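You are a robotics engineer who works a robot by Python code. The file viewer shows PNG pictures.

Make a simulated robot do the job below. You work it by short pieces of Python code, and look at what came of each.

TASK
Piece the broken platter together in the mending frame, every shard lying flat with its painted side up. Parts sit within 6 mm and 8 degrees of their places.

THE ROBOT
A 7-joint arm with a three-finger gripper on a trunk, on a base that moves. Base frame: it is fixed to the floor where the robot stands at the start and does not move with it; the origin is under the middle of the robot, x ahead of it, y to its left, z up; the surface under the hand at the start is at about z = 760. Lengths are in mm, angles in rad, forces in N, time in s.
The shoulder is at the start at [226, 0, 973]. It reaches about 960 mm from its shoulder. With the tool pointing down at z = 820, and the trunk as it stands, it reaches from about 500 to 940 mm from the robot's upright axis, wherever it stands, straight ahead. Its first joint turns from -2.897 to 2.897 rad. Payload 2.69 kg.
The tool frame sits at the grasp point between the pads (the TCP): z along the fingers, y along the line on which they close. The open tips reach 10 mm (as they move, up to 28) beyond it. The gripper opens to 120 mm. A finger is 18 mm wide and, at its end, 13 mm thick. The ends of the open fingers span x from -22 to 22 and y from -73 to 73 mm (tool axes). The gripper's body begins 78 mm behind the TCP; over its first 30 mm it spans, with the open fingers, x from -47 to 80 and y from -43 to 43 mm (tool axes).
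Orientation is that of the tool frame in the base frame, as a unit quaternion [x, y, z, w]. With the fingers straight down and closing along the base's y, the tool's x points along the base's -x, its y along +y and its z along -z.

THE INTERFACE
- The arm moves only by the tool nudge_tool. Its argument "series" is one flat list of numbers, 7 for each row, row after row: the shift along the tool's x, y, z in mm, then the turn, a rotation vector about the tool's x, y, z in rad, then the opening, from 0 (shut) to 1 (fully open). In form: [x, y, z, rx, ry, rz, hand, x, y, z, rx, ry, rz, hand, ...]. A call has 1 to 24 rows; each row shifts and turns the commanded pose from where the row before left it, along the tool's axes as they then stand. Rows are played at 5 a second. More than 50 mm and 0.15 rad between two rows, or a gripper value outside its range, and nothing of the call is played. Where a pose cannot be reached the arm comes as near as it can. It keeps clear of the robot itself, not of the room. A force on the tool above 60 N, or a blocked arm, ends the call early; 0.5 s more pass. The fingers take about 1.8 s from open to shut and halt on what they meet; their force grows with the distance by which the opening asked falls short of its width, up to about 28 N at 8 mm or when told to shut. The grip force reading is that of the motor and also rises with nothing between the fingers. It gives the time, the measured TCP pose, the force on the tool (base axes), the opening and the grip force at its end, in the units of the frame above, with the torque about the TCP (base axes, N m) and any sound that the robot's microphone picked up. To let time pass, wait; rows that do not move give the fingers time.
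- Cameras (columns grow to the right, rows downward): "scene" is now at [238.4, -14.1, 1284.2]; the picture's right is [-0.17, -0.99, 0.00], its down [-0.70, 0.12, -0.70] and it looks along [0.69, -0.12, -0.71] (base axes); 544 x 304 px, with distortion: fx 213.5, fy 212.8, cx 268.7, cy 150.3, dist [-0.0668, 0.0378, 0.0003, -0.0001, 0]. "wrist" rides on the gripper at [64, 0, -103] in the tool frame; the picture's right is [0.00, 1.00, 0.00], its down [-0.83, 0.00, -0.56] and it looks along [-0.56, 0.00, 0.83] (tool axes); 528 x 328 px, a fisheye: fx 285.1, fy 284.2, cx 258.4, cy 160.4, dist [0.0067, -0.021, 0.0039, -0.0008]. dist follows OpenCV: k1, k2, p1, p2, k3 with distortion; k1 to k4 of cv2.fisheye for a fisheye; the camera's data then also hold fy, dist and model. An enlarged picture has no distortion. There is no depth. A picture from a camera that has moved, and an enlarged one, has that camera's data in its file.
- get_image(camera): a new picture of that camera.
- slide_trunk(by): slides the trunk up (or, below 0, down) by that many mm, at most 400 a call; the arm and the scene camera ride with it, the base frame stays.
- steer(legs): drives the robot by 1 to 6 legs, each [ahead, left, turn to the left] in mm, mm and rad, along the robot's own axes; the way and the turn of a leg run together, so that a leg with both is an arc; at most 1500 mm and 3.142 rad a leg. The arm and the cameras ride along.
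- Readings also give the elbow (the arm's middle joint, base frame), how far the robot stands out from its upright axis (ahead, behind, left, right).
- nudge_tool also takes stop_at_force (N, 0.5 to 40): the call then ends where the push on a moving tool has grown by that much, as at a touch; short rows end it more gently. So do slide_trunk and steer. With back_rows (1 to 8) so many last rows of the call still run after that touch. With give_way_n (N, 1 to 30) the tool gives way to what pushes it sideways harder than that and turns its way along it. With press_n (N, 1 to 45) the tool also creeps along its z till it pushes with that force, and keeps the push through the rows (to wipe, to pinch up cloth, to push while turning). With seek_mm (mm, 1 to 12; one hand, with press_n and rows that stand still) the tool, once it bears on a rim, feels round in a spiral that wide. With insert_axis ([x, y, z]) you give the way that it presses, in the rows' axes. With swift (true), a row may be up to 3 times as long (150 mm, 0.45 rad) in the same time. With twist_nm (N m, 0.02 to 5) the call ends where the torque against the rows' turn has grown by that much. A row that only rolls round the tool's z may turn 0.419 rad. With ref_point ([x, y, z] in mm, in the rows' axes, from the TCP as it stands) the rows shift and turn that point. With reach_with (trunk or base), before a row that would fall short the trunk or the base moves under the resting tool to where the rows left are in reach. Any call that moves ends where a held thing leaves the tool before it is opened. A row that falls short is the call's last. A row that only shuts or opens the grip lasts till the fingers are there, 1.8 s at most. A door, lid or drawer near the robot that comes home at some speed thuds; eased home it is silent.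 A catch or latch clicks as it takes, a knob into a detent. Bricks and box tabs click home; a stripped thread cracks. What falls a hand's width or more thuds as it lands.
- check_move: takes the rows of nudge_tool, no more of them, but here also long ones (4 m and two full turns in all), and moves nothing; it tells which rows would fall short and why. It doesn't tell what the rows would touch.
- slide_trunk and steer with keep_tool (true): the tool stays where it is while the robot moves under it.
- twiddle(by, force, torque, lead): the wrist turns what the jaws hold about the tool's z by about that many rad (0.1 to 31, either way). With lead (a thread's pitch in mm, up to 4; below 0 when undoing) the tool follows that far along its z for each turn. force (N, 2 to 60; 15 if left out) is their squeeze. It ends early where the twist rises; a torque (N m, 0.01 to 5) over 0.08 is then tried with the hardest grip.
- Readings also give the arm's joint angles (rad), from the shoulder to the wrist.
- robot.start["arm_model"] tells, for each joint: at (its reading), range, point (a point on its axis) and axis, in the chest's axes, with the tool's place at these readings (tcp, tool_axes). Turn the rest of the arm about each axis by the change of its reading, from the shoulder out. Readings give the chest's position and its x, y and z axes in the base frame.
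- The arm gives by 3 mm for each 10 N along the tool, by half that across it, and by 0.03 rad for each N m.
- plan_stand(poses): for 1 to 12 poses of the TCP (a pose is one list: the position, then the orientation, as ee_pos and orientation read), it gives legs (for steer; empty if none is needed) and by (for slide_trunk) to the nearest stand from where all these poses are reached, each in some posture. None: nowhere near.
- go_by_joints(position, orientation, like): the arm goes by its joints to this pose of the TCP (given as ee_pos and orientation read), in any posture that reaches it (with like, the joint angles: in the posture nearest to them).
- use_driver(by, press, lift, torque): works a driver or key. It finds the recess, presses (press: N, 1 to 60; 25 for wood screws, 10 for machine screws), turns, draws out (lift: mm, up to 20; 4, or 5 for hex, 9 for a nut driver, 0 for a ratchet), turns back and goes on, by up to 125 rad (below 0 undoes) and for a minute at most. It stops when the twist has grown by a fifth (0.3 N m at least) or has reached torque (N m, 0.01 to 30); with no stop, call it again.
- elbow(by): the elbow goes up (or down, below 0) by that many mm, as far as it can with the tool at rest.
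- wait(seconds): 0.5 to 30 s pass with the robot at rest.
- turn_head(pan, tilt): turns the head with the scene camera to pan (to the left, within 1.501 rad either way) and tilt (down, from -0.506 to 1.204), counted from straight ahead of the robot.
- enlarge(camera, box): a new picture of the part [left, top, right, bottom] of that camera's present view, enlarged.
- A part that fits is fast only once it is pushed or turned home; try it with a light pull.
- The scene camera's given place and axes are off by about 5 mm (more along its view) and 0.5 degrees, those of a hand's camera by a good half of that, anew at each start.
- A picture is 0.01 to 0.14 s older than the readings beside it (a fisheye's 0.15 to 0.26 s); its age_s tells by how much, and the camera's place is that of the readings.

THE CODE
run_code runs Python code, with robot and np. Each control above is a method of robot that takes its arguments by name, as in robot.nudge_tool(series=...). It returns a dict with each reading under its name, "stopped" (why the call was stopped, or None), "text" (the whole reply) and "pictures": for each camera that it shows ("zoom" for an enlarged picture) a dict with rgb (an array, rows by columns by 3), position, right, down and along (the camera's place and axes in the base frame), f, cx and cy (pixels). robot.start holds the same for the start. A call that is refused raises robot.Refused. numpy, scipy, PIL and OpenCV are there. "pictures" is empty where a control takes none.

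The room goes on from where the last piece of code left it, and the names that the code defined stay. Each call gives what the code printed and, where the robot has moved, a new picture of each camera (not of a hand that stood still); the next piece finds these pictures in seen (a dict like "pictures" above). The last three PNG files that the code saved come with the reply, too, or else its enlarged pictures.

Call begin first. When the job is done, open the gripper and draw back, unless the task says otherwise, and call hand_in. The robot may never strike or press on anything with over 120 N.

Request:
begin()

```text
The code runs in /workdir/runs/start0.
t: 0.0
ee_pos: [566.1, 29.9, 1073.2]
orientation: [0.0, 1.0, 0.0, 0.0]
force: [-0.1, 0.3, 0.1]
ft_torque: [0.01, 0.01, 0.01]
gripper_width: 120.0
grasp_force: 0.0
joint angles: [1.021, 2.011, -0.908, 1.888, -0.89, 1.977, -1.976]
elbow: [410.6, -255.2, 1145.1]
trunk travel left (down, up): [-550.0, 63.0]
robot x, y, heading: [2.5, -0.0, 0.003]
stands out: [614.0, 306.0, 306.0, 322.0]
chest position: [126.4, 0.1, 973.7]
chest axes: [[1.0, 0.0, 0.0], [0.0, 1.0, 0.0], [0.0, 0.0, 1.0]]
head pan, tilt: [-0.169, 0.789]
at 0 s; pictures: scene, wrist
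```

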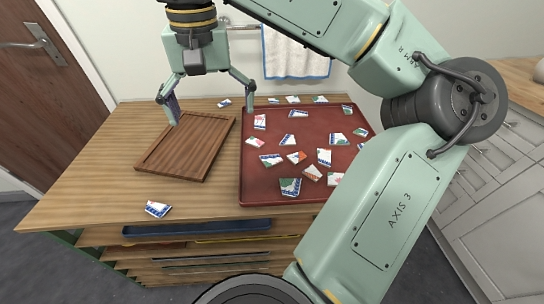

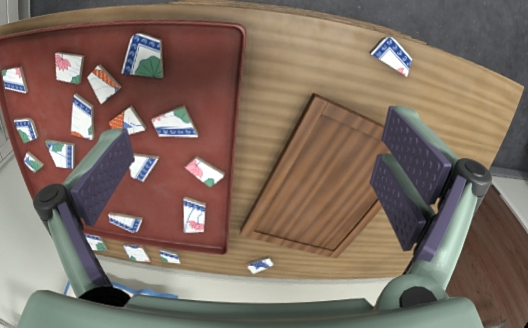

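```python
print(robot.start.keys())
for k,v in robot.start.items():
    if k!='pictures': print(k, v)
for c,p in robot.start['pictures'].items():
    print(c, {k:(v if k!='rgb' else v.shape) for k,v in p.items()})
r=robot.enlarge(camera='scene', box=[120,80,260,200])
r=robot.enlarge(camera='scene', box=[230,80,400,220])
print({k:(v if k!='rgb' else v.shape) for k,v in r['pictures']['zoom'].items()})
```

```text
dict_keys(['stopped', 'text', 't', 'ee_pos', 'orientation', 'force', 'ft_torque', 'gripper_width', 'grasp_force', 'joint angles', 'elbow', 'trunk travel left (down, up)', 'robot x, y, heading', 'stands out', 'chest position', 'chest axes', 'head pan, tilt', 'pictures', 'arm_model'])
stopped None
text t: 0.0
ee_pos: [566.1, 29.9, 1073.2]
orientation: [0.0, 1.0, 0.0, 0.0]
force: [-0.1, 0.3, 0.1]
ft_torque: [0.01, 0.01, 0.01]
gripper_width: 120.0
grasp_force: 0.0
joint angles: [1.021, 2.011, -0.908, 1.888, -0.89, 1.977, -1.976]
elbow: [410.6, -255.2, 1145.1]
trunk travel left (down, up): [-550.0, 63.0]
robot x, y, heading: [2.5, -0.0, 0.003]
stands out: [614.0, 306.0, 306.0, 322.0]
chest position: [126.4, 0.1, 973.7]
chest axes: [[1.0, 0.0, 0.0], [0.0, 1.0, 0.0], [0.0, 0.0, 1.0]]
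head pan, tilt: [-0.169, 0.789]
t 0.0
ee_pos [566.1, 29.9, 1073.2]
orientation [0.0, 1.0, 0.0, 0.0]
force [-0.1, 0.3, 0.1]
ft_torque [0.01, 0.01, 0.01]
gripper_width 120.0
grasp_force 0.0
joint angles [1.021, 2.011, -0.908, 1.888, -0.89, 1.977, -1.976]
elbow [410.6, -255.2, 1145.1]
trunk travel left (down, up) [-550.0, 63.0]
robot x, y, heading [2.5, -0.0, 0.003]
stands out [614.0, 306.0, 306.0, 322.0]
chest position [126.4, 0.1, 973.7]
chest axes [[1.0, 0.0, 0.0], [0.0, 1.0, 0.0], [0.0, 0.0, 1.0]]
head pan, tilt [-0.169, 0.789]
arm_model {'at': [1.02137, 2.0101, -0.90827, 1.88862, -0.88994, 1.97763, -1.97519], 'range': [[-2.86234, 2.86234], [-1.15192, 2.16421], [-2.56563, 2.56563], [0.03491, 2.56563], [-2.86234, 2.86234], [-2.00713, 2.00713], [-3.00197, 3.00197]], 'point': [[100.0, 0.0, 100.0], [100.0, 0.0, 0.0], [151.0, -83.4, 45.9], [289.0, -255.5, 172.8], [352.4, -177.1, 238.8], [440.8, 29.6, 335.7], [440.8, 29.6, 265.7]], 'axis': [[0.0, 0.0, -1.0], [-0.8528, -0.5222, 0.0], [0.4726, -0.7718, 0.4254], [-0.6997, -0.0352, 0.7136], [0.3612, 0.8443, 0.3958], [-0.9194, 0.3933, 0.0001], [0.0, 0.0002, -1.0]], 'slides': [False, False, False, False, False, False, False], 'tcp': [440.8, 29.7, 100.3], 'tool_axes': [[-1.0, -0.0001, 0.0], [-0.0001, 1.0, 0.0002], [0.0, 0.0002, -1.0]]}
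scene {'position': array([ 238.4,  -14.1, 1284.2]), 'right': array([-0.1689, -0.9856,  0.    ]), 'down': array([-0.6995,  0.1199, -0.7045]), 'along': array([ 0.6944, -0.119 , -0.7097]), 'f': 213.5, 'cx': 268.7, 'cy': 150.3, 'fy': 212.8, 'dist': array([-0.0668,  0.0378,  0.0003, -0.0001,  0.    ]), 'model': 'radial', 'age_s': 0.025, 'rgb': (304, 544, 3)}
wrist {'position': array([ 501.9,   29.8, 1176.2]), 'right': array([-0.0052,  1.    , -0.0014]), 'down': array([0.8319, 0.0051, 0.5549]), 'along': array([ 0.5549,  0.0018, -0.8319]), 'f': 285.1, 'cx': 258.4, 'cy': 160.4, 'fy': 284.2, 'dist': array([ 0.0067, -0.021 ,  0.0039, -0.0008]), 'model': 'fisheye', 'age_s': 0.249, 'rgb': (328, 528, 3)}
{'position': array([ 238.4,  -14.1, 1284.2]), 'right': array([-0.1689, -0.9856,  0.    ]), 'down': array([-0.6995,  0.1199, -0.7045]), 'along': array([ 0.6944, -0.119 , -0.7097]), 'f': 455.5, 'cx': 169.9, 'cy': 154.3, 'age_s': 0.025, 'rgb': (307, 544, 3)}
at 0 s; pictures: 002_zoom.png, 003_zoom.png
```

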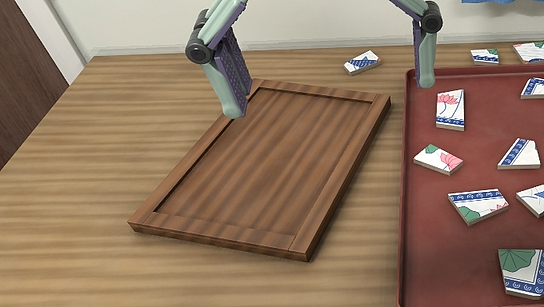

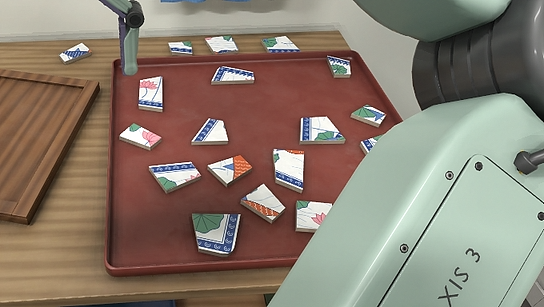

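```python
import time, cv2, os
print(os.getcwd())
from scipy.spatial.transform import Rotation as Rot
from PIL import Image
def save(name, rgb): Image.fromarray(np.ascontiguousarray(rgb).astype(np.uint8)).save(name)
r=robot.enlarge(camera='wrist', box=[0,10,260,290])
print({k:(v if k!='rgb' else v.shape) for k,v in r['pictures']['zoom'].items()})
r=robot.enlarge(camera='wrist', box=[220,20,440,290])
print({k:(v if k!='rgb' else v.shape) for k,v in r['pictures']['zoom'].items()})
r=robot.enlarge(camera='wrist', box=[100,20,188,90])
print({k:(v if k!='rgb' else v.shape) for k,v in r['pictures']['zoom'].items()})
print(r['text'])
```

```text
/workdir/runs/start0
{'position': array([ 501.9,   29.8, 1176.2]), 'right': array([-0.0052,  1.    , -0.0014]), 'down': array([0.8319, 0.0051, 0.5549]), 'along': array([ 0.5549,  0.0018, -0.8319]), 'f': 318.8, 'cx': 511.6, 'cy': 290.4, 'age_s': 0.249, 'rgb': (528, 528, 3)}
{'position': array([ 501.9,   29.8, 1176.2]), 'right': array([-0.0052,  1.    , -0.0014]), 'down': array([0.8319, 0.0051, 0.5549]), 'along': array([ 0.5549,  0.0018, -0.8319]), 'f': 431.1, 'cx': 117.0, 'cy': 276.7, 'age_s': 0.249, 'rgb': (528, 528, 3)}
{'position': array([ 501.9,   29.8, 1176.2]), 'right': array([-0.0052,  1.    , -0.0014]), 'down': array([0.8319, 0.0051, 0.5549]), 'along': array([ 0.5549,  0.0018, -0.8319]), 'f': 1223.2, 'cx': 842.8, 'cy': 796.2, 'age_s': 0.249, 'rgb': (528, 528, 3)}
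4.29 times; it has an f, cx and cy of its own
at 0 s; pictures: 004_zoom.png, 005_zoom.png, 006_zoom.png
```

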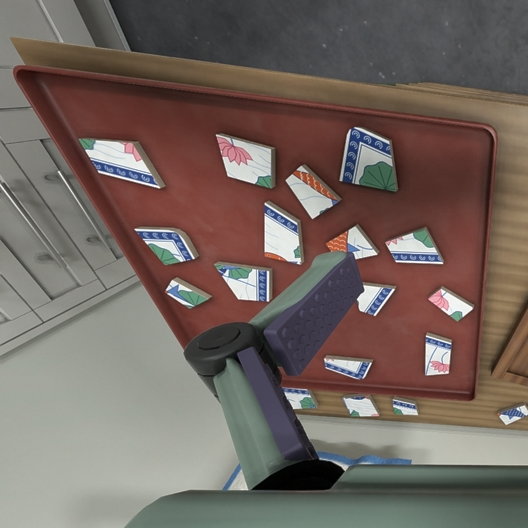

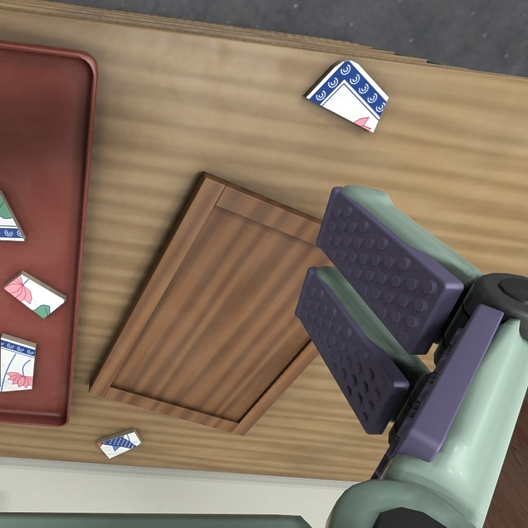

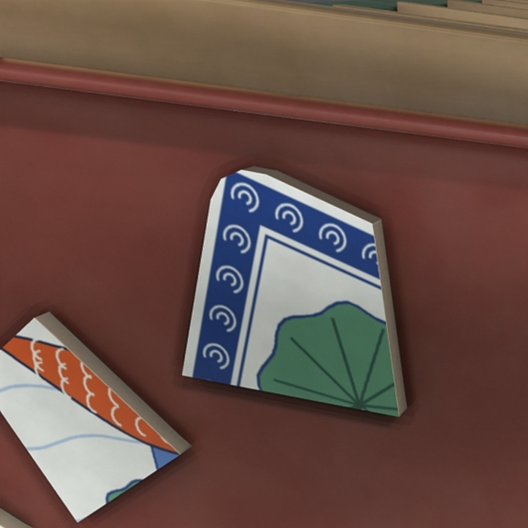

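```python
def proj(p, X):
    X=np.asarray(X,float); d=X-p['position']
    x=d@p['right']; y=d@p['down']; z=d@p['along']
    m=p.get('model'); fx=p['f']; fy=p.get('fy',fx)
    if m=='fisheye':
        r=np.hypot(x,y); th=np.arctan2(r,z); k=p['dist']
        td=th*(1+k[0]*th**2+k[1]*th**4+k[2]*th**6+k[3]*th**8)
        s=td/np.maximum(r,1e-9); u=x*s; v=y*s
        bad=th>1.3
    else:
        zz=np.maximum(z,1e-6); u=x/zz; v=y/zz; bad=z<=1
        if m=='radial':
            k1,k2,p1,p2,k3=p['dist']; r2=u*u+v*v; s=1+k1*r2+k2*r2*r2+k3*r2**3
            u,v=u*s+2*p1*u*v+p2*(r2+2*u*u), v*s+p1*(r2+2*v*v)+2*p2*u*v
    U=np.stack([fx*u+p['cx'], fy*v+p['cy']],-1)
    U[bad]=-1e4
    return U
def ray(p, uv):
    uv=np.asarray(uv,float).reshape(-1,2); m=p.get('model'); fx=p['f']; fy=p.get('fy',fx)
    K=np.array([[fx,0,p['cx']],[0,fy,p['cy']],[0,0,1.]])
    if m=='fisheye': n=cv2.fisheye.undistortPoints(uv.reshape(-1,1,2),K,np.array(p['dist'])).reshape(-1,2)
    elif m=='radial': n=cv2.undistortPoints(uv.reshape(-1,1,2),K,np.array(p['dist'])).reshape(-1,2)
    else: n=(uv-[p['cx'],p['cy']])/[fx,fy]
    d=n[:,:1]*p['right']+n[:,1:]*p['down']+p['along']
    return d/np.linalg.norm(d,axis=1,keepdims=True)
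def onz(p,uv,z):
    d=ray(p,uv); t=(z-p['position'][2])/d[:,2]
    return p['position']+d*t[:,None]
def ortho(p, x0,x1,y0,y1,z,s=1.0, mask=False):
    # picture: up = +x, left = +y ; s px per mm
    H=int(round((x1-x0)*s)); W=int(round((y1-y0)*s))
    xs=x1-(np.arange(H))/s; ys=y1-(np.arange(W))/s
    X=np.stack([np.repeat(xs[:,None],W,1),np.repeat(ys[None],H,0),np.full((H,W),float(z))],-1)
    U=proj(p,X).astype(np.float32)
    im=cv2.remap(np.ascontiguousarray(p['rgb']),U[...,0],U[...,1],cv2.INTER_CUBIC)
    if mask:
        h,w=p['rgb'].shape[:2]
        return im,(U[...,0]>1)&(U[...,0]<w-2)&(U[...,1]>1)&(U[...,1]<h-2)
    return im
def grid(im,x0,x1,y0,y1,s,step=50):
    im=im.copy()
    for x in np.arange(np.ceil(x0/step)*step,x1,step):
        r=int((x1-x)*s); cv2.line(im,(0,r),(10,r),(255,255,0),1); cv2.putText(im,str(int(x)),(12,r+4),0,0.4,(255,255,0),1)
    for y in np.arange(np.ceil(y0/step)*step,y1,step):
        c=int((y1-y)*s); cv2.line(im,(c,0),(c,10),(255,255,0),1); cv2.putText(im,str(int(y)),(c-14,22),0,0.4,(255,255,0),1)
    return im
P=robot.start['pictures']
save('a.png',grid(ortho(P['scene'],400,1100,-600,500,765,1),400,1100,-600,500,1))
save('b.png',grid(ortho(P['wrist'],400,1100,-600,500,765,1),400,1100,-600,500,1))
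```

```text
at 0 s; pictures: a.png, b.png
```

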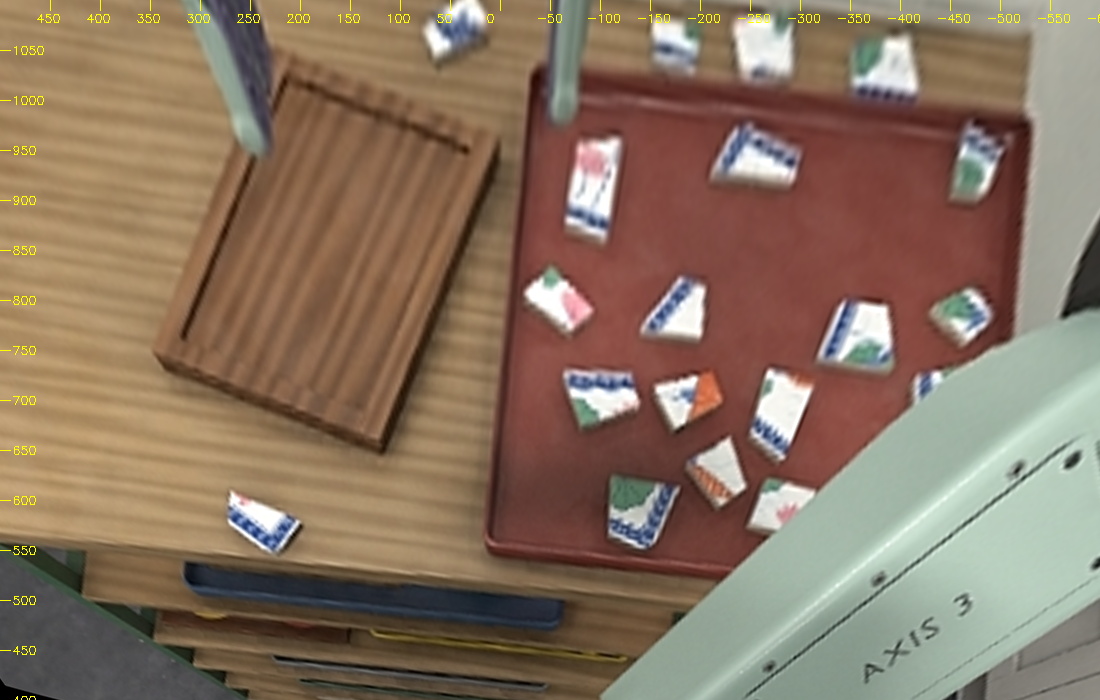

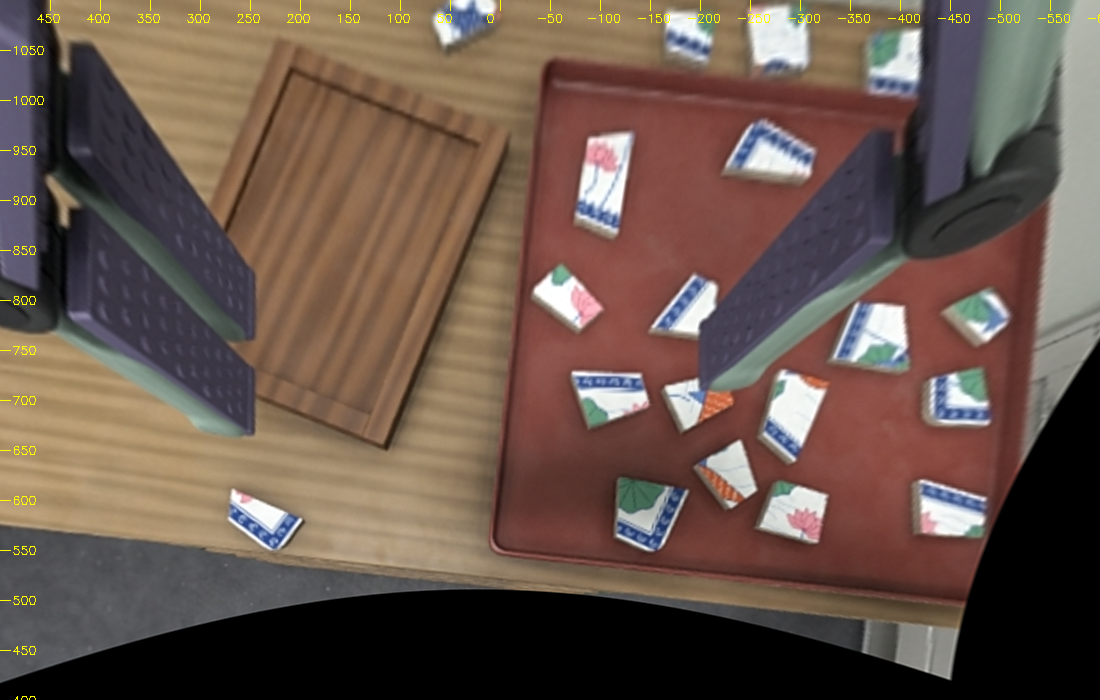

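```python
S={'last':robot.start,'hand':1.0}
def upd(r):
    S['last']=r; return r
def pose(r=None):
    r=r or S['last']
    return np.array(r['ee_pos'],float), Rot.from_quat(r['orientation']).as_matrix()
R0=Rot.from_quat([0,1,0,0]).as_matrix()
def Rz(a): return Rot.from_rotvec([0,0,a]).as_matrix()
def Rdown(yaw=0,tilt=0):
    # tilt>0 : camera looks more nearly straight down
    return Rz(yaw)@R0@Rot.from_rotvec([0,tilt,0]).as_matrix()
def rows_to(p0,Ra,p1,Rb,hand,step=40,astep=0.13,nmin=1):
    rv=Rot.from_matrix(Ra.T@Rb).as_rotvec(); d=np.asarray(p1,float)-p0
    n=max(nmin,int(np.ceil(np.linalg.norm(d)/step)),int(np.ceil(np.linalg.norm(rv)/astep)))
    rows=[];R=Ra.copy()
    for i in range(n):
        rows.append(list(R.T@d/n)+list(rv/n)+[hand]); R=R@Rot.from_rotvec(rv/n).as_matrix()
    return rows
def flat(rows): return [float(x) for r in rows for x in r]
def brief(r):
    return 'pos %s F %s w %.1f gf %.1f stop %s'%(r['ee_pos'],r['force'],r['gripper_width'],r['grasp_force'],r['stopped'])
def move(p1,Rb=None,hand=None,step=40,astep=0.13,verbose=True,**kw):
    p0,Ra=pose()
    if Rb is None: Rb=Ra
    if hand is not None: S['hand']=hand
    rows=rows_to(p0,Ra,p1,Rb,S['hand'],step,astep)
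    for i in range(0,len(rows),24):
        r=upd(robot.nudge_tool(series=flat(rows[i:i+24]),**kw))
        if r['stopped']: break
    if verbose or r['stopped']: print(brief(r))
    return r
def check(p1,Rb):
    p0,Ra=pose()
    rows=rows_to(p0,Ra,p1,Rb,S['hand'],100,0.3)
    return robot.check_move(series=flat(rows))['text']
Rt=Rdown(0,0.45)
print(Rt@np.array([-0.56,0,0.83]), Rt@np.array([64,0,-103]))
for y in (150,-130,-380):
  for x in (640,850):
    print(x,y,check([x,y,980],Rt))
```

```text
[ 0.14322898  0.         -0.99095179] [-12.82716454   0.         120.58384573]
640 150 every row is in reach
850 150 would fall short: row 4 (row 4: joint 2, 6 at its end (1 is at the shoulder); short by 63.0 mm and 0.087 rad; no clear posture reaches the last pose from here; it does with the base 200.0 mm ahead and 0.0 to the left; it does with the tool turned by [0.0, -0.524, 0.0] rad about the base axes; with reach_with the robot looks for a place from which the rows are in reach)
640 -130 every row is in reach
850 -130 would fall short: row 4 (row 4: joint 2, 6, 7 at its end (1 is at the shoulder); short by 73.0 mm and 0.105 rad; no clear posture reaches the last pose from here; it does with the base 200.0 mm ahead and 0.0 to the left; it does with the tool turned by [0.0, -0.524, 0.0] rad about the base axes; with reach_with the robot looks for a place from which the rows are in reach)
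640 -380 would fall short: row 3, 4, 5 (row 3: the arm would meet the robot's body; short by 76.0 mm and 0.087 rad; another posture of the arm reaches the last pose; with reach_with the robot looks for a place from which the rows are in reach)
850 -380 would fall short: row 4, 5, 6 (row 4: joint 2, 6, 7 at its end (1 is at the shoulder); short by 41.0 mm and 0.035 rad; no clear posture reaches the last pose from here; it does with the base 141.0 mm ahead and -141.0 to the left; with reach_with the robot looks for a place from which the rows are in reach)
at 0 s; pictures: scene, wrist
```

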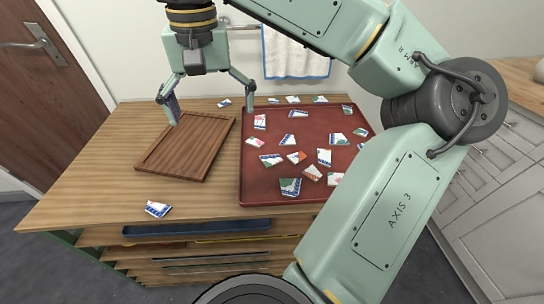

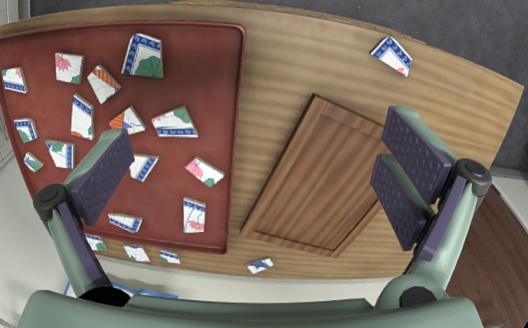

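```python
import pickle
def zoom_at(X, half=44, cam='wrist', base=None):
    base=base or S['pic'][cam]
    u,v=proj(base,np.array([X]))[0]
    h,w=base['rgb'].shape[:2]
    l=int(round(np.clip(u-half,0,w-2*half))); t=int(round(np.clip(v-half,0,h-2*half)))
    z=robot.enlarge(camera=cam,box=[l,t,l+2*half,t+2*half])['pictures']['zoom']
    z=dict(z); z['tcp'],z['R']=pose()
    return z
def snap(cam='wrist'):
    r=robot.get_image(camera=cam); p=dict(r['pictures'][cam]); p['tcp'],p['R']=pose()
    S.setdefault('pic',{})[cam]=p
    return p
t0=time.time()
print(check([660,-150,950],R0))
r=move([660,-150,950],R0)
print(r['text'], time.time()-t0)
t0=time.time()
p=snap(); print(time.time()-t0)
z=zoom_at([660,-200,772],half=80); print(time.time()-t0)
z=zoom_at([590,-145,772],half=44); print(time.time()-t0, z['f'])
```

```text
every row is in reach
pos [661.4, -150.0, 947.2] F [-1.1, 0.1, 0.2] w 120.0 gf 0.0 stop None
t: 1.9
ee_pos: [661.4, -150.0, 947.2]
orientation: [0.0, 1.0, 0.001, -0.001]
force: [-1.1, 0.1, 0.2]
ft_torque: [0.01, 0.02, -0.03]
gripper_width: 120.0
grasp_force: 0.0
joint angles: [1.281, 1.859, -1.253, 1.787, -1.21, 1.806, -2.546]
elbow: [357.5, -317.3, 1088.0]
joints allow a turn about the tool's z of: [1.222, -0.524]
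trunk travel left (down, up): [-550.0, 63.0]
robot x, y, heading: [2.5, -0.0, 0.003]
stands out: [712.0, 306.0, 306.0, 390.0]
chest position: [126.1, 0.0, 973.5]
chest axes: [[1.0, 0.0, -0.0001], [0.0, 1.0, 0.0001], [0.0001, -0.0001, 1.0]]
head pan, tilt: [-0.169, 0.789] 1.2297828197479248
1.0431759357452393
1.9399096965789795
2.7338476181030273 1388.3
at 2 s; pictures: scene, wrist, 017_zoom.png, 018_zoom.png
```

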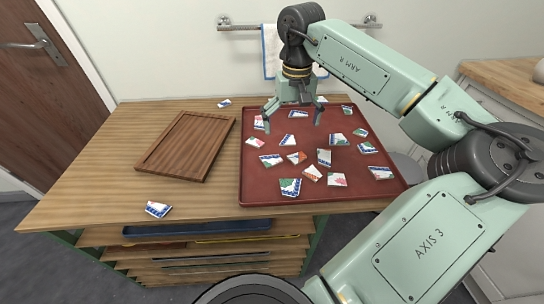

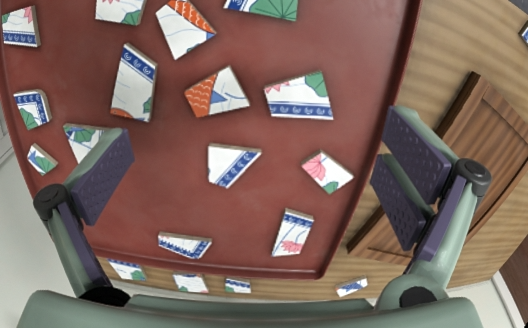

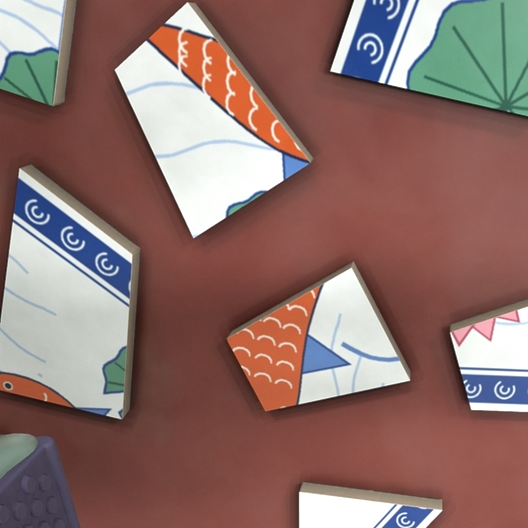

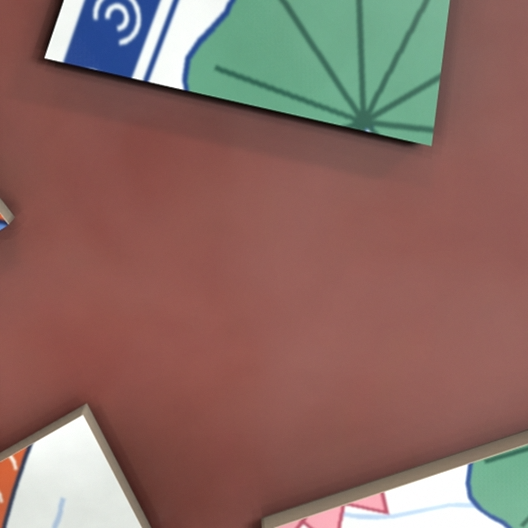

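```python
VIEWS=[]
def tiles(boxes=((20,0,180,160),(130,0,270,140),(250,0,390,140),(130,110,270,250),(240,110,380,250),(350,0,510,160))):
    p=snap(); zs=[]
    for b in boxes:
        z=dict(robot.enlarge(camera='wrist',box=list(b))['pictures']['zoom']); z['tcp'],z['R']=p['tcp'],p['R']; zs.append(z)
    v={'full':p,'z':zs,'tcp':p['tcp'],'R':p['R'],'base':S['last']['robot x, y, heading'],'q':S['last']['joint angles']}
    VIEWS.append(v); return v
tiles()
for tgt,yaw in [([590,-150,950],0),([590,-330,950],0),([720,-330,950],0),([830,-280,950],0),([800,-100,950],0),([820,130,950],0),([690,180,950],0),([580,200,950],0)]:
    c=check(tgt,Rdown(yaw))
    print(tgt,c)
    if 'every row' in c:
        r=move(tgt,Rdown(yaw)); print(r['joint angles'],r['elbow'],r['robot x, y, heading']); tiles()
```

```text
[590, -150, 950] every row is in reach
pos [590.6, -150.7, 952.4] F [0.4, 0.6, 0.4] w 120.0 gf 0.1 stop None
[1.456, 1.836, -1.147, 2.007, -1.141, 1.819, -2.477] [295.7, -335.0, 1083.8] [2.5, -0.0, 0.003]
[590, -330, 950] every row is in reach
pos [587.6, -327.5, 949.5] F [0.1, -0.9, 0.0] w 120.0 gf 0.2 stop None
[1.607, 1.813, -1.237, 1.681, -1.281, 1.869, -2.986] [246.2, -348.7, 1069.7] [2.5, -0.0, 0.003]
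[720, -330, 950] would fall short: row 2 (row 2: joint 6, 7 at its end (1 is at the shoulder); short by 44.0 mm and 0.0 rad; another posture of the arm reaches the last pose; with reach_with the robot looks for a place from which the rows are in reach)
[830, -280, 950] would fall short: row 2, 3 (row 2: joint 6, 7 at its end (1 is at the shoulder); short by 11.0 mm and 0.0 rad; another posture of the arm reaches the last pose; with reach_with the robot looks for a place from which the rows are in reach)
[800, -100, 950] every row is in reach
pos [801.3, -102.7, 950.8] F [-0.2, 0.8, 0.6] w 120.0 gf 0.0 stop None
[0.84, 1.899, -1.426, 1.257, -1.295, 1.81, -2.669] [478.9, -231.1, 1095.5] [2.5, -0.0, 0.003]
[820, 130, 950] every row is in reach
pos [823.4, 130.5, 950.6] F [-0.4, -0.3, -0.3] w 120.0 gf 0.1 stop None
[0.384, 1.915, -1.484, 1.127, -1.292, 1.789, -2.347] [552.9, -91.8, 1097.3] [2.5, -0.0, 0.003]
[690, 180, 950] every row is in reach
pos [687.2, 177.6, 948.1] F [0.7, -0.3, -0.3] w 120.0 gf 0.0 stop None
[0.543, 1.967, -1.375, 1.669, -1.157, 1.709, -1.951] [527.0, -139.8, 1118.1] [2.5, -0.0, 0.003]
[580, 200, 950] every row is in reach
pos [579.7, 202.6, 951.3] F [0.0, 1.2, -0.1] w 120.0 gf 0.0 stop None
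[0.569, 1.979, -1.244, 1.957, -1.07, 1.698, -1.653] [518.0, -149.3, 1126.0] [2.5, -0.0, 0.003]
at 10 s; pictures: scene, wrist, 080_zoom.png, 081_zoom.png, 082_zoom.png
```

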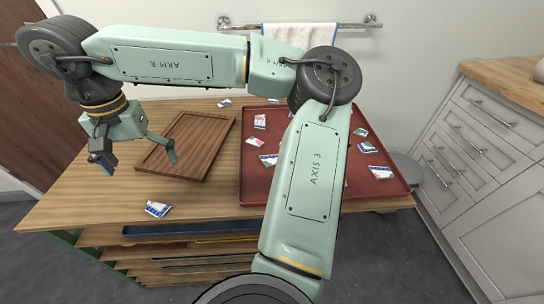

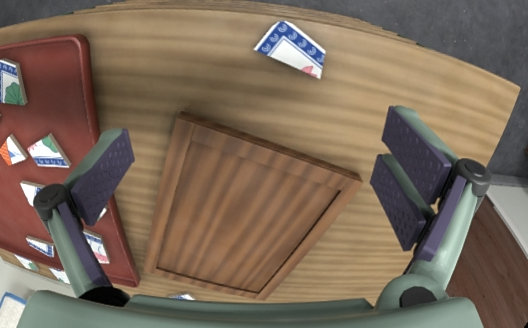

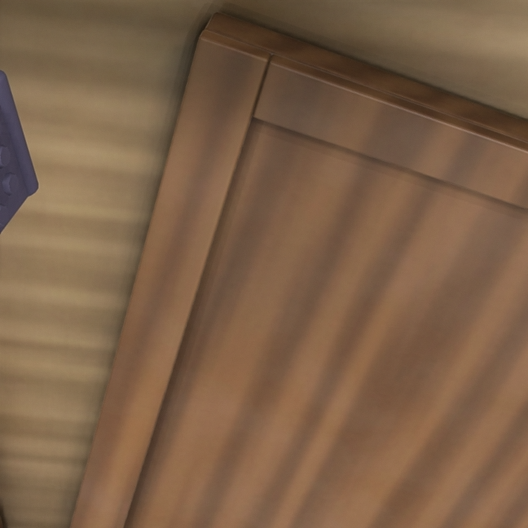

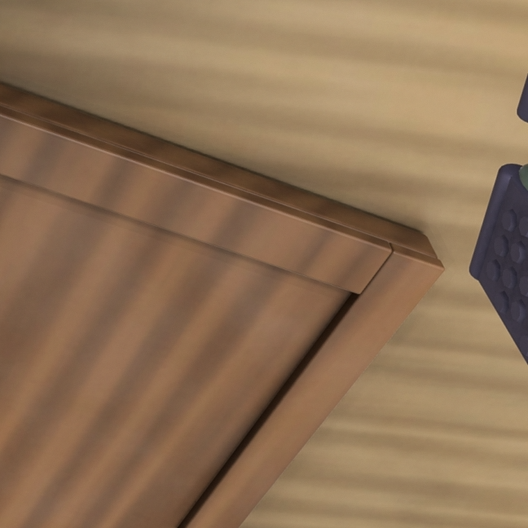

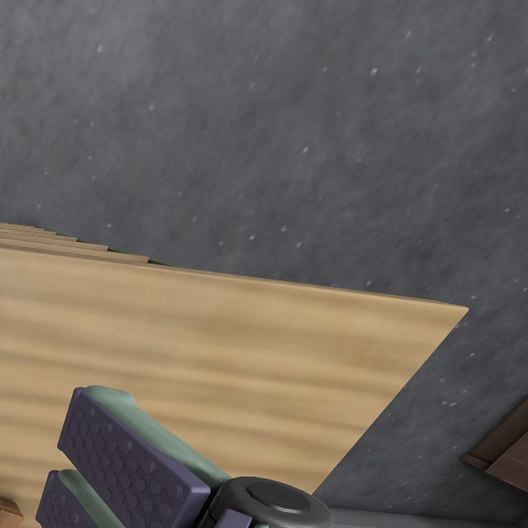

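```python
def go(tgt,yaw,**kw):
    c=check(tgt,Rdown(yaw))
    if 'every row' not in c:
        print('NO',tgt,yaw,c); return None
    return move(tgt,Rdown(yaw),**kw)
for tgt,yaw in [([700,-200,950],-0.7),([720,-370,950],-0.5),([830,-330,940],-0.5),([870,-150,940],-0.3),([700,-170,940],-1.57),([720,-200,930],-2.4),([720,-200,930],-3.1),([680,-200,880],-1.57),([680,-200,880],0)]:
    r=go(tgt,yaw)
    if r: print(r['joint angles'],r['elbow'],r['robot x, y, heading']); tiles()
```

```text
pos [701.5, -201.9, 947.8] F [0.3, 0.4, 0.0] w 120.0 gf 0.1 stop None
[1.232, 1.862, -1.314, 1.567, -1.26, 1.817, -2.028] [369.6, -310.0, 1086.5] [2.5, -0.0, 0.003]
pos [719.4, -368.9, 949.6] F [0.4, -0.1, 0.4] w 120.0 gf 0.0 stop None
[1.211, 1.84, -1.375, 1.096, -1.414, 1.868, -2.707] [382.6, -311.5, 1073.2] [2.5, -0.0, 0.003]
pos [828.5, -330.1, 941.8] F [-0.5, 0.5, 0.4] w 120.0 gf 0.1 stop None
[0.738, 1.848, -1.494, 0.456, -1.513, 1.854, -2.906] [503.9, -206.9, 1071.3] [2.5, -0.0, 0.003]
pos [872.7, -150.9, 939.4] F [0.7, -0.2, -0.8] w 120.0 gf 0.0 stop None
[0.641, 1.843, -1.456, 0.789, -1.456, 1.84, -2.655] [522.4, -180.7, 1075.4] [2.5, -0.0, 0.003]
pos [699.8, -169.2, 940.8] F [-0.1, -0.5, 0.2] w 120.0 gf 0.0 stop None
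[1.218, 1.89, -1.337, 1.644, -1.232, 1.772, -1.079] [378.8, -305.8, 1095.7] [2.5, -0.0, 0.003]
pos [719.2, -201.2, 930.8] F [0.1, 0.1, 1.0] w 120.0 gf 0.1 stop None
[1.21, 1.937, -1.447, 1.534, -1.201, 1.7, -0.367] [375.3, -302.1, 1104.9] [2.5, -0.0, 0.003]
pos [719.6, -199.8, 929.0] F [-0.9, 0.2, -0.2] w 120.0 gf 0.0 stop None
[1.211, 1.969, -1.48, 1.543, -1.178, 1.669, 0.321] [373.9, -297.5, 1115.9] [2.5, -0.0, 0.003]
pos [682.4, -198.8, 877.7] F [-0.2, -0.5, -0.5] w 120.0 gf 0.1 stop None
[1.314, 1.777, -1.382, 1.752, -1.333, 1.71, -1.1] [344.9, -331.8, 1054.8] [2.5, -0.0, 0.003]
pos [678.2, -201.9, 882.3] F [0.2, -0.2, 0.2] w 120.0 gf 0.0 stop None
[1.316, 1.763, -1.361, 1.752, -1.34, 1.737, -2.665] [348.7, -330.9, 1051.4] [2.5, -0.0, 0.003]
at 29 s; pictures: scene, wrist, 162_zoom.png, 163_zoom.png, 164_zoom.png
```

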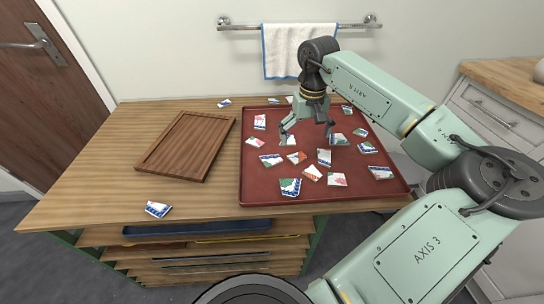

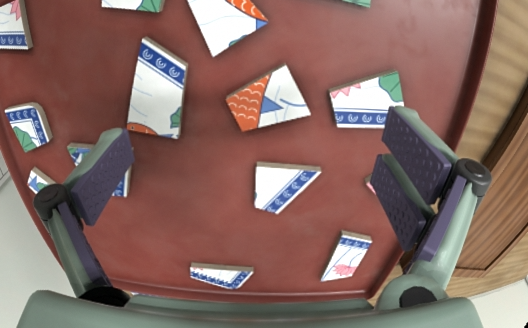

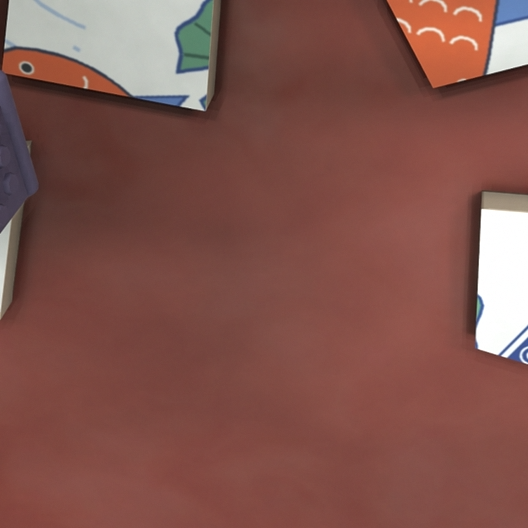

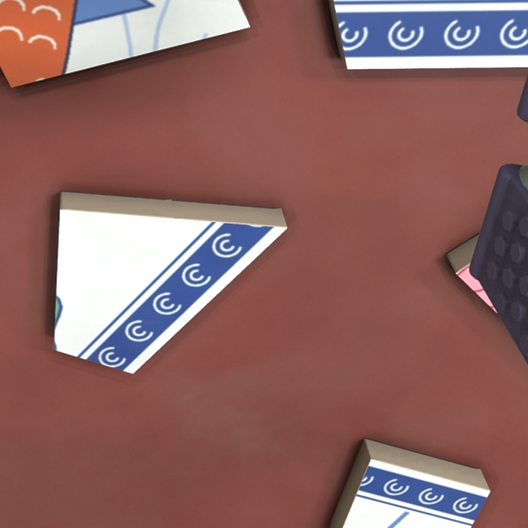

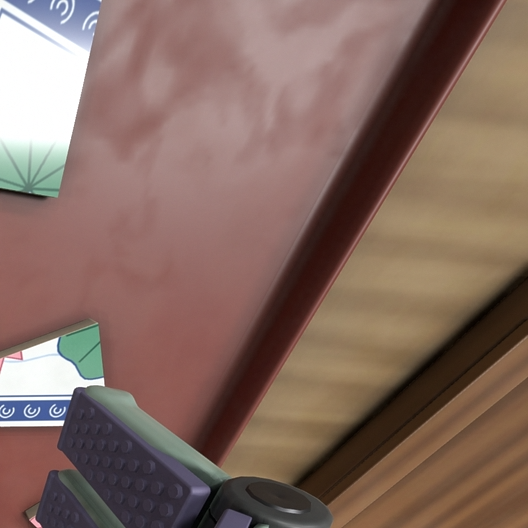

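```python
pickle.dump(VIEWS,open('views.pkl','wb'))
for v in VIEWS[:15]:
    p=v['full']; Rc=np.stack([p['right'],p['down'],p['along']],1)
    print(np.round(v['R'].T@(p['position']-v['tcp']),2), np.round(Rot.from_matrix(v['R'].T@Rc).as_rotvec(),4))
X0,X1,Y0,Y1=520,1130,-560,360; SC=3
def mosaic(v,z,fix=lambda p:p,X0=X0,X1=X1,Y0=Y0,Y1=Y1,SC=SC):
    out=None
    for k,t in enumerate(v['z']):
        t=fix(t)
        im,m=ortho(t,X0,X1,Y0,Y1,z,SC,True)
        if out is None: out=np.zeros_like(im); idx=-np.ones(m.shape,int)
        w=m&((idx<0)|(k in(1,2)))
        out[w]=im[w]; idx[w]=k
    return out,idx
MOS=[mosaic(v,772) for v in VIEWS]
save('a.png',cv2.resize(MOS[1][0],None,fx=.45,fy=.45,interpolation=cv2.INTER_AREA))
save('b.png',cv2.resize(MOS[10][0],None,fx=.45,fy=.45,interpolation=cv2.INTER_AREA))
save('c.png',cv2.resize(MOS[13][0],None,fx=.45,fy=.45,interpolation=cv2.INTER_AREA))
```

```text
[  64.91   -0.39 -103.37] [-0.4622 -0.4621  1.5164]
[  65.27    1.4  -103.43] [-0.461  -0.4587  1.5164]
[  64.51    0.12 -104.27] [-0.4614 -0.4577  1.5167]
[  64.13    1.38 -104.02] [-0.4625 -0.4585  1.5173]
[  65.8     0.94 -103.3 ] [-0.4638 -0.4616  1.5163]
[  64.47    0.6  -104.19] [-0.4611 -0.4603  1.5178]
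[  64.99   -1.78 -103.99] [-0.4644 -0.4578  1.5172]
[  64.41   -1.75 -104.59] [-0.4632 -0.4609  1.5162]
[  65.02    0.21 -102.18] [-0.462  -0.4605  1.5183]
[  64.98   -1.77 -103.83] [-0.4614 -0.4578  1.5184]
[  67.22   -0.73 -103.17] [-0.4626 -0.4627  1.5149]
[  65.61   -0.93 -104.49] [-0.4626 -0.463   1.5158]
[  63.66   -0.19 -103.71] [-0.4595 -0.4613  1.5158]
[  63.71   -0.86 -102.54] [-0.4626 -0.4592  1.5153]
[  65.05   -2.08 -103.32] [-0.4645 -0.4611  1.5165]
at 29 s; pictures: a.png, b.png, c.png
```

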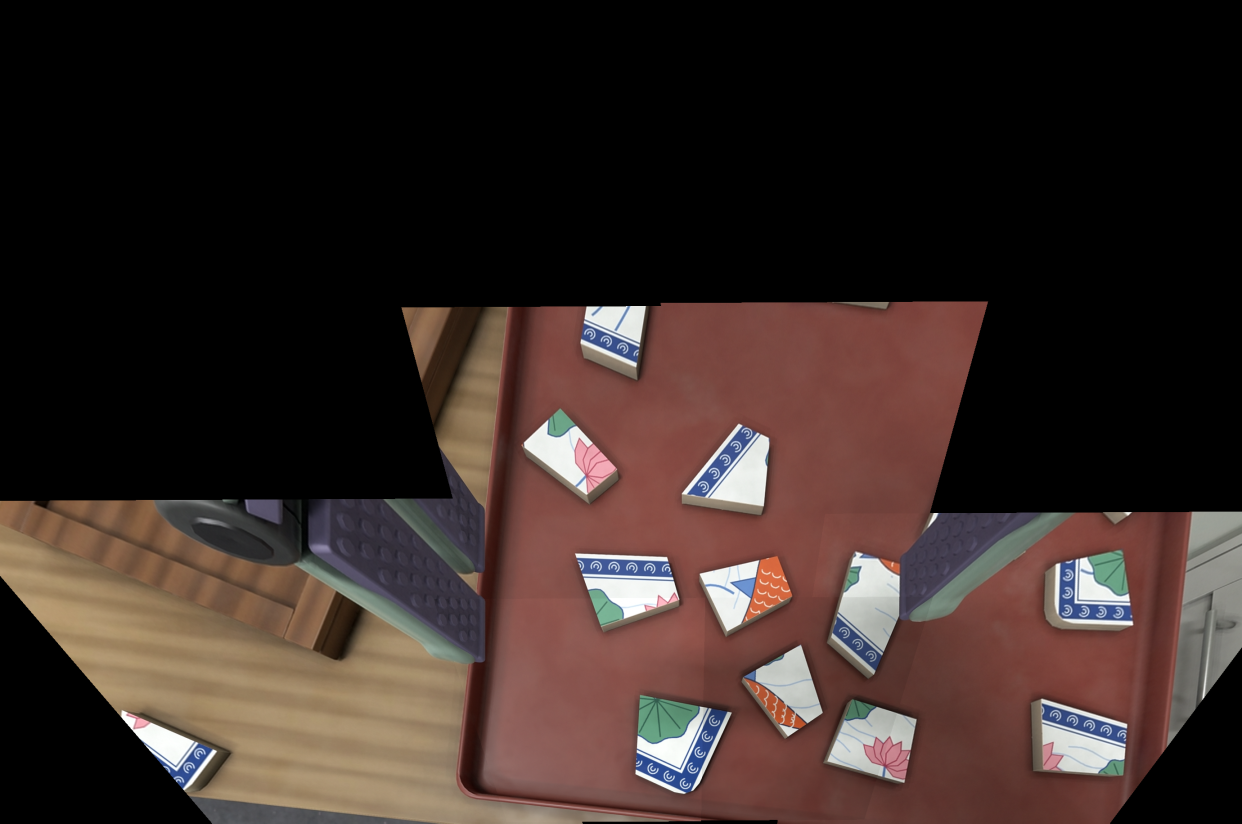

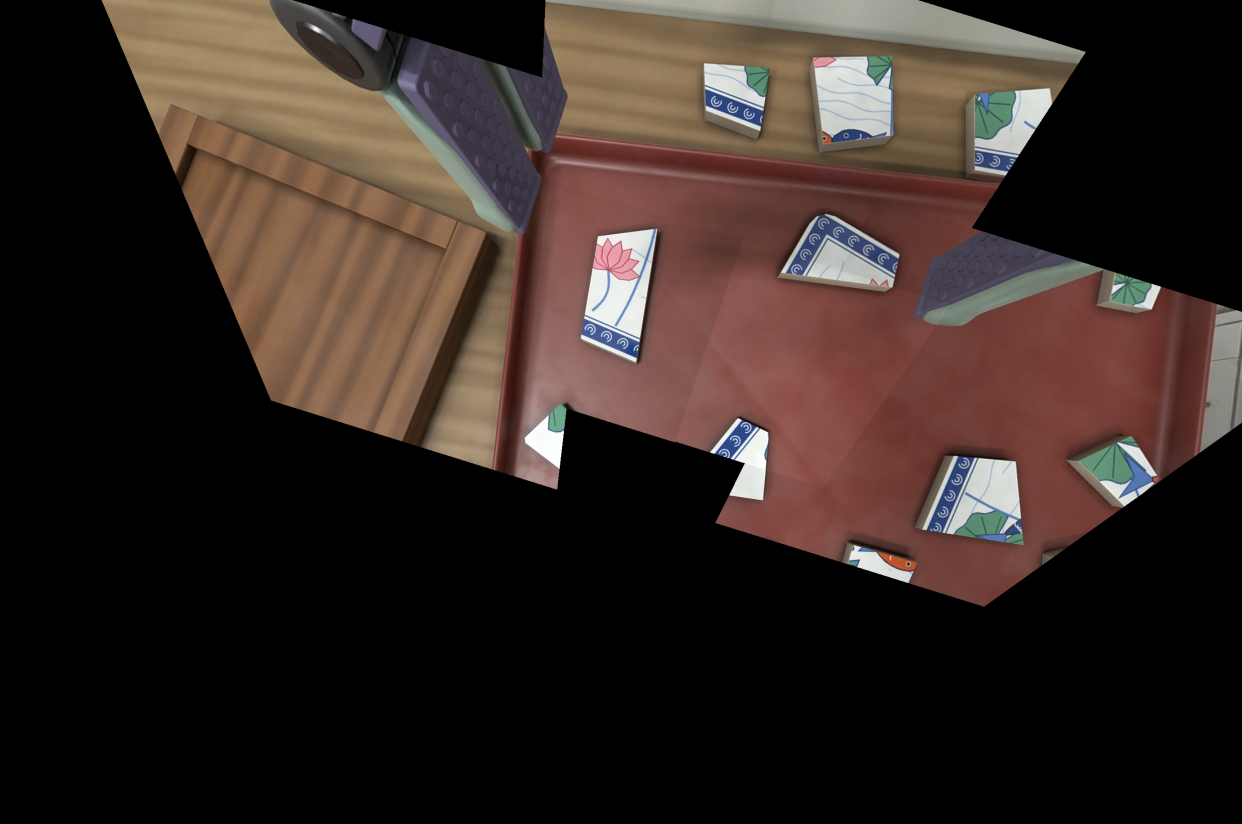

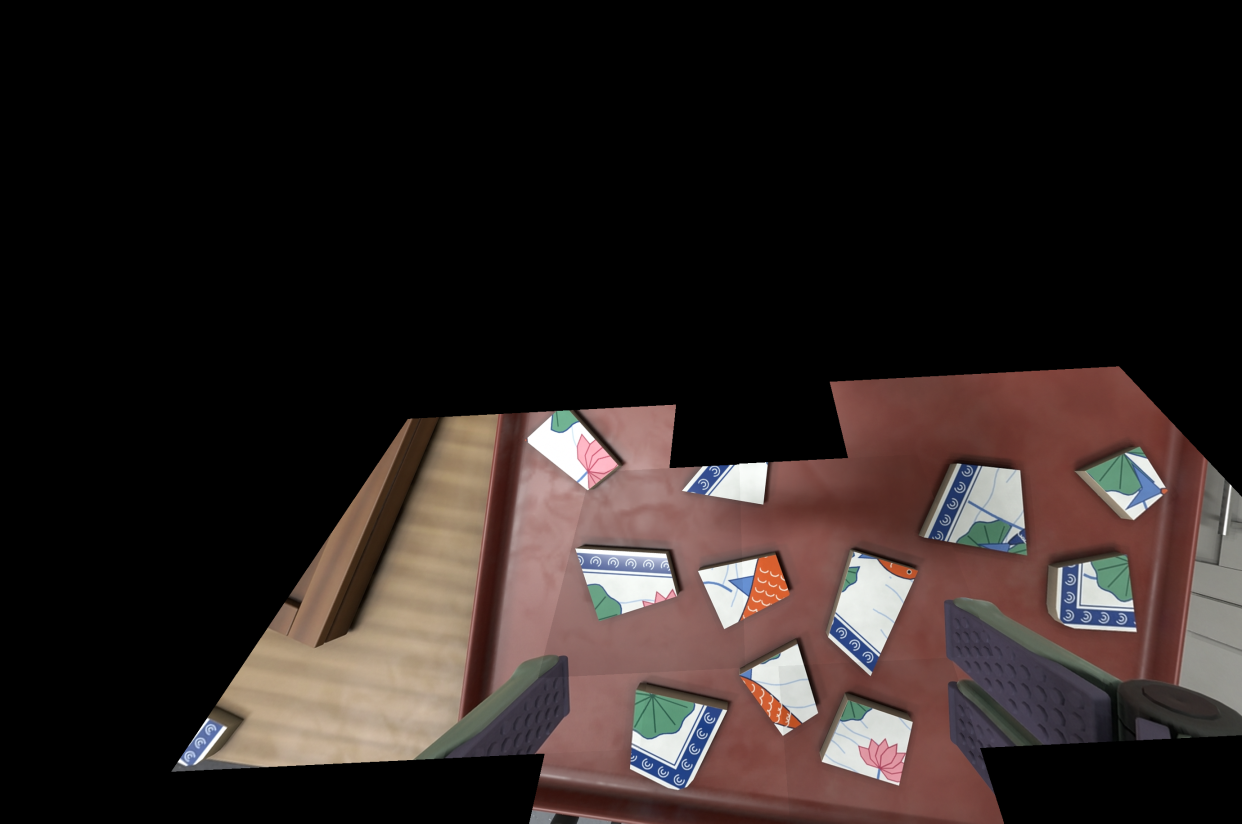

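```python
from scipy.optimize import least_squares
sift=cv2.SIFT_create(contrastThreshold=0.04)
FE=[]
for (im,idx),v in zip(MOS,VIEWS):
    g=cv2.cvtColor(im,cv2.COLOR_RGB2GRAY)
    white=(im.min(2)>150).astype(np.uint8)
    m=cv2.morphologyEx(white,cv2.MORPH_CLOSE,np.ones((41,41),np.uint8))
    m=cv2.erode(m,np.ones((9,9),np.uint8))&cv2.erode((idx>=0).astype(np.uint8),np.ones((25,25),np.uint8))
    kp,de=sift.detectAndCompute(g,m)
    keep=[i for i,k in enumerate(kp) if k.size<14]
    xy=np.array([[X1-kp[i].pt[1]/SC,Y1-kp[i].pt[0]/SC] for i in keep]).reshape(-1,2)
    FE.append((xy,de[keep] if len(keep) else None,np.array([kp[i].angle for i in keep])))
print([len(f[0]) for f in FE])
M=[]
for i in range(len(FE)):
  for j in range(i+1,len(FE)):
    if len(FE[i][0])<5 or len(FE[j][0])<5: continue
    D=np.linalg.norm(FE[i][0][:,None]-FE[j][0][None],axis=2)
    da=np.abs((FE[i][2][:,None]-FE[j][2][None]+180)%360-180)
    a,b=FE[i][1],FE[j][1]
    dd=np.sqrt(np.maximum((a*a).sum(1)[:,None]+(b*b).sum(1)[None]-2*a@b.T,0))
    dd[(D>10)|(da>20)]=1e3
    for k in range(len(a)):
        o=np.argsort(dd[k])[:2]
        if dd[k,o[0]]<150 and dd[k,o[0]]<0.6*dd[k,o[1]]:
            M.append((i,j,*FE[i][0][k],*FE[j][0][o[0]]))
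M=np.array(M); print(len(M))
CP=np.array([v['full']['position'] for v in VIEWS]); CR=np.array([np.stack([v['full'][k] for k in('right','down','along')],1) for v in VIEWS])
I=M[:,0].astype(int);J=M[:,1].astype(int)
def camdir(I,xy):
    d=np.c_[xy,np.full(len(xy),772.)]-CP[I]; d=np.einsum('nji,nj->ni',CR[I],d); return d/np.linalg.norm(d,axis=1,keepdims=True)
dI=camdir(I,M[:,2:4]); dJ=camdir(J,M[:,4:6])
intray=(M[:,2]<1000+0.1*(M[:,3]+100))&(M[:,3]<-10)
def hit(I,d,x,z,pv=None):
    Rm=Rot.from_rotvec(x[:3]).as_matrix()
    R=CR@Rm; Pp=CP+CR@x[3:6]
    if pv is not None:
        Pp=Pp+pv[:,:3]; R=Rot.from_rotvec(pv[:,3:]).as_matrix()@R
    w=np.einsum('nij,nj->ni',R[I],d); t=(z-Pp[I,2])/w[:,2]
    return (Pp[I]+w*t[:,None])[:,:2]
def res(x):
    z=np.where(intray,x[6],x[7])
    return (hit(I,dI,x,z)-hit(J,dJ,x,z)).ravel()
s=least_squares(res,[0,0,0,0,0,0,772,770],loss='soft_l1',f_scale=0.3,x_scale=[.003]*3+[1]*5)
print(s.x, np.median(np.abs(s.fun)), np.percentile(np.abs(s.fun),90))
nV=len(VIEWS)
def res2(x):
    z=np.where(intray,x[6],x[7]); pv=x[8:].reshape(nV,6)
    return np.r_[(hit(I,dI,x,z,pv)-hit(J,dJ,x,z,pv)).ravel(), (pv/np.array([1,1,1,.002,.002,.002])).ravel()*0.3]
s2=least_squares(res2,np.r_[s.x,np.zeros(nV*6)],loss='soft_l1',f_scale=0.3,x_scale=[.003]*3+[1]*5+[1,1,1,.003,.003,.003]*nV)
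print(s2.x[:8], np.median(np.abs(s2.fun[:2*len(M)])))
np.set_printoptions(suppress=True,precision=4,linewidth=160)
print(s2.x[8:].reshape(nV,6))
```

```text
[930, 790, 728, 887, 520, 201, 245, 953, 801, 712, 608, 1057, 712, 817, 755, 562]
15225
[ 1.91492111e-03  5.14491637e-03 -3.62127538e-03 -1.91205578e-01
 -1.11005914e+02  1.61531716e+02  5.74479202e+02  5.71971948e+02] 2.691029670989451 6.527633881116151
[ 1.49828546e-03 -6.49699974e-02  1.02171276e-01 -2.92105188e+01
 -2.47687075e+03  3.81909525e+03 -3.50115684e+03 -3.50116329e+03] 0.0013424460799171811
[[  25.913   -13.4841    0.2316   -0.        0.        0.    ]
 [  65.5771  -10.6568   -5.0487   -0.        0.       -0.    ]
 [ 114.2759  172.3351   -2.8327   -0.        0.        0.    ]
 [ -87.0102  -46.6285   -4.6414   -0.        0.        0.    ]
 [-147.0382 -300.6507   -3.5823    0.       -0.       -0.    ]
 [ -27.3359 -344.9032   -1.2898    0.        0.       -0.    ]
 [ 105.0719 -347.0077   -4.7521    0.       -0.        0.    ]
 [  21.367     1.3329   -1.8145    0.        0.        0.    ]
 [  -2.4748  207.8611   -0.892     0.       -0.       -0.    ]
 [-132.6116  158.7075    5.1654    0.       -0.        0.    ]
 [-201.524     1.5749    7.9252   -0.        0.        0.    ]
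 [  19.7629   -0.283     4.7891   -0.        0.        0.    ]
 [  -6.9868  -38.4909   16.3216    0.        0.        0.    ]
 [ -29.9944    0.8016   19.3312    0.        0.        0.    ]
 [   7.7682   10.5118   69.4188   -0.       -0.       -0.    ]
 [   2.4759   36.6992   66.2512    0.       -0.       -0.    ]]
at 29 s; pictures: none, as the robot has not moved
```

```python
def res(x,pv=None):
    z=np.where(intray,x[6],x[7])
    h=(0.5*(CP[I,2]+CP[J,2])+(CR[0]@x[3:6])[2]-z)/280
    r=((hit(I,dI,x,z,pv)-hit(J,dJ,x,z,pv))/h[:,None]).ravel()
    return np.r_[r,x[3:6]*0.3]
x0=np.array([0,0,0,0,0,0,772,770.])
print(np.median(np.abs(res(x0))))
s=least_squares(res,x0,loss='soft_l1',f_scale=0.3,x_scale=[.003]*3+[1]*5)
print(s.x, np.median(np.abs(s.fun)), np.percentile(np.abs(s.fun),90))
def res2(x):
    pv=x[8:].reshape(nV,6)
    return np.r_[res(x,pv),(pv/np.array([1,1,1,.002,.002,.002])).ravel()*0.3]
s2=least_squares(res2,np.r_[s.x,np.zeros(nV*6)],loss='soft_l1',f_scale=0.3,x_scale=[.003]*3+[1]*5+[1,1,1,.003,.003,.003]*nV,max_nfev=40)
print(s2.x[:8], np.median(np.abs(s2.fun[:2*len(M)])))
print(s2.x[8:].reshape(nV,6))
```

```text
3.594384800142118
[  0.003    0.0059  -0.0038  -0.3602 -98.7926 143.7019 595.606  593.3443] 2.8368977814453387 6.810887000445897
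[  0.0016   0.1414  -0.2142 -20.8518 -71.6454 113.0111 584.8664 581.8012] 0.11949955253787176
[[  24.8083    5.2234 -160.2971    0.0009    0.0033    0.0026]
 [  56.7021   -5.0247 -162.477    -0.0015   -0.0031    0.0012]
 [  82.3688   63.4127 -161.5007    0.0022    0.0004   -0.0002]
 [ -40.3748    5.0904 -162.3343   -0.0025    0.0006    0.0031]
 [ -82.9422  -84.3405 -161.2324   -0.0022    0.0015    0.0021]
 [ -37.8865 -120.1213 -160.4305    0.0005   -0.0039   -0.0075]
 [   5.8314 -145.1094 -160.776     0.0067   -0.0036    0.0023]
 [  20.9118   16.6648 -161.0259    0.0053    0.0094    0.0017]
 [  36.8886   94.5467 -159.9339    0.0011   -0.0012   -0.0065]
 [ -13.265    89.8892 -158.2021    0.0064    0.0032    0.0028]
 [ -56.1066   31.7677 -156.596    -0.0005   -0.0008    0.0035]
 [   3.0089  -13.2215 -159.122     0.0006   -0.0062    0.0199]
 [ -20.4156    2.656  -155.6646   -0.0037    0.0046    0.0379]
 [ -32.3314   11.0384 -152.7624    0.0089    0.001     0.0209]
 [  14.7439   -4.9664 -132.8946    0.0021    0.0023   -0.0114]
 [  25.4304   31.0982 -134.503    -0.0013   -0.0009   -0.0499]]
at 29 s; pictures: none, as the robot has not moved
```

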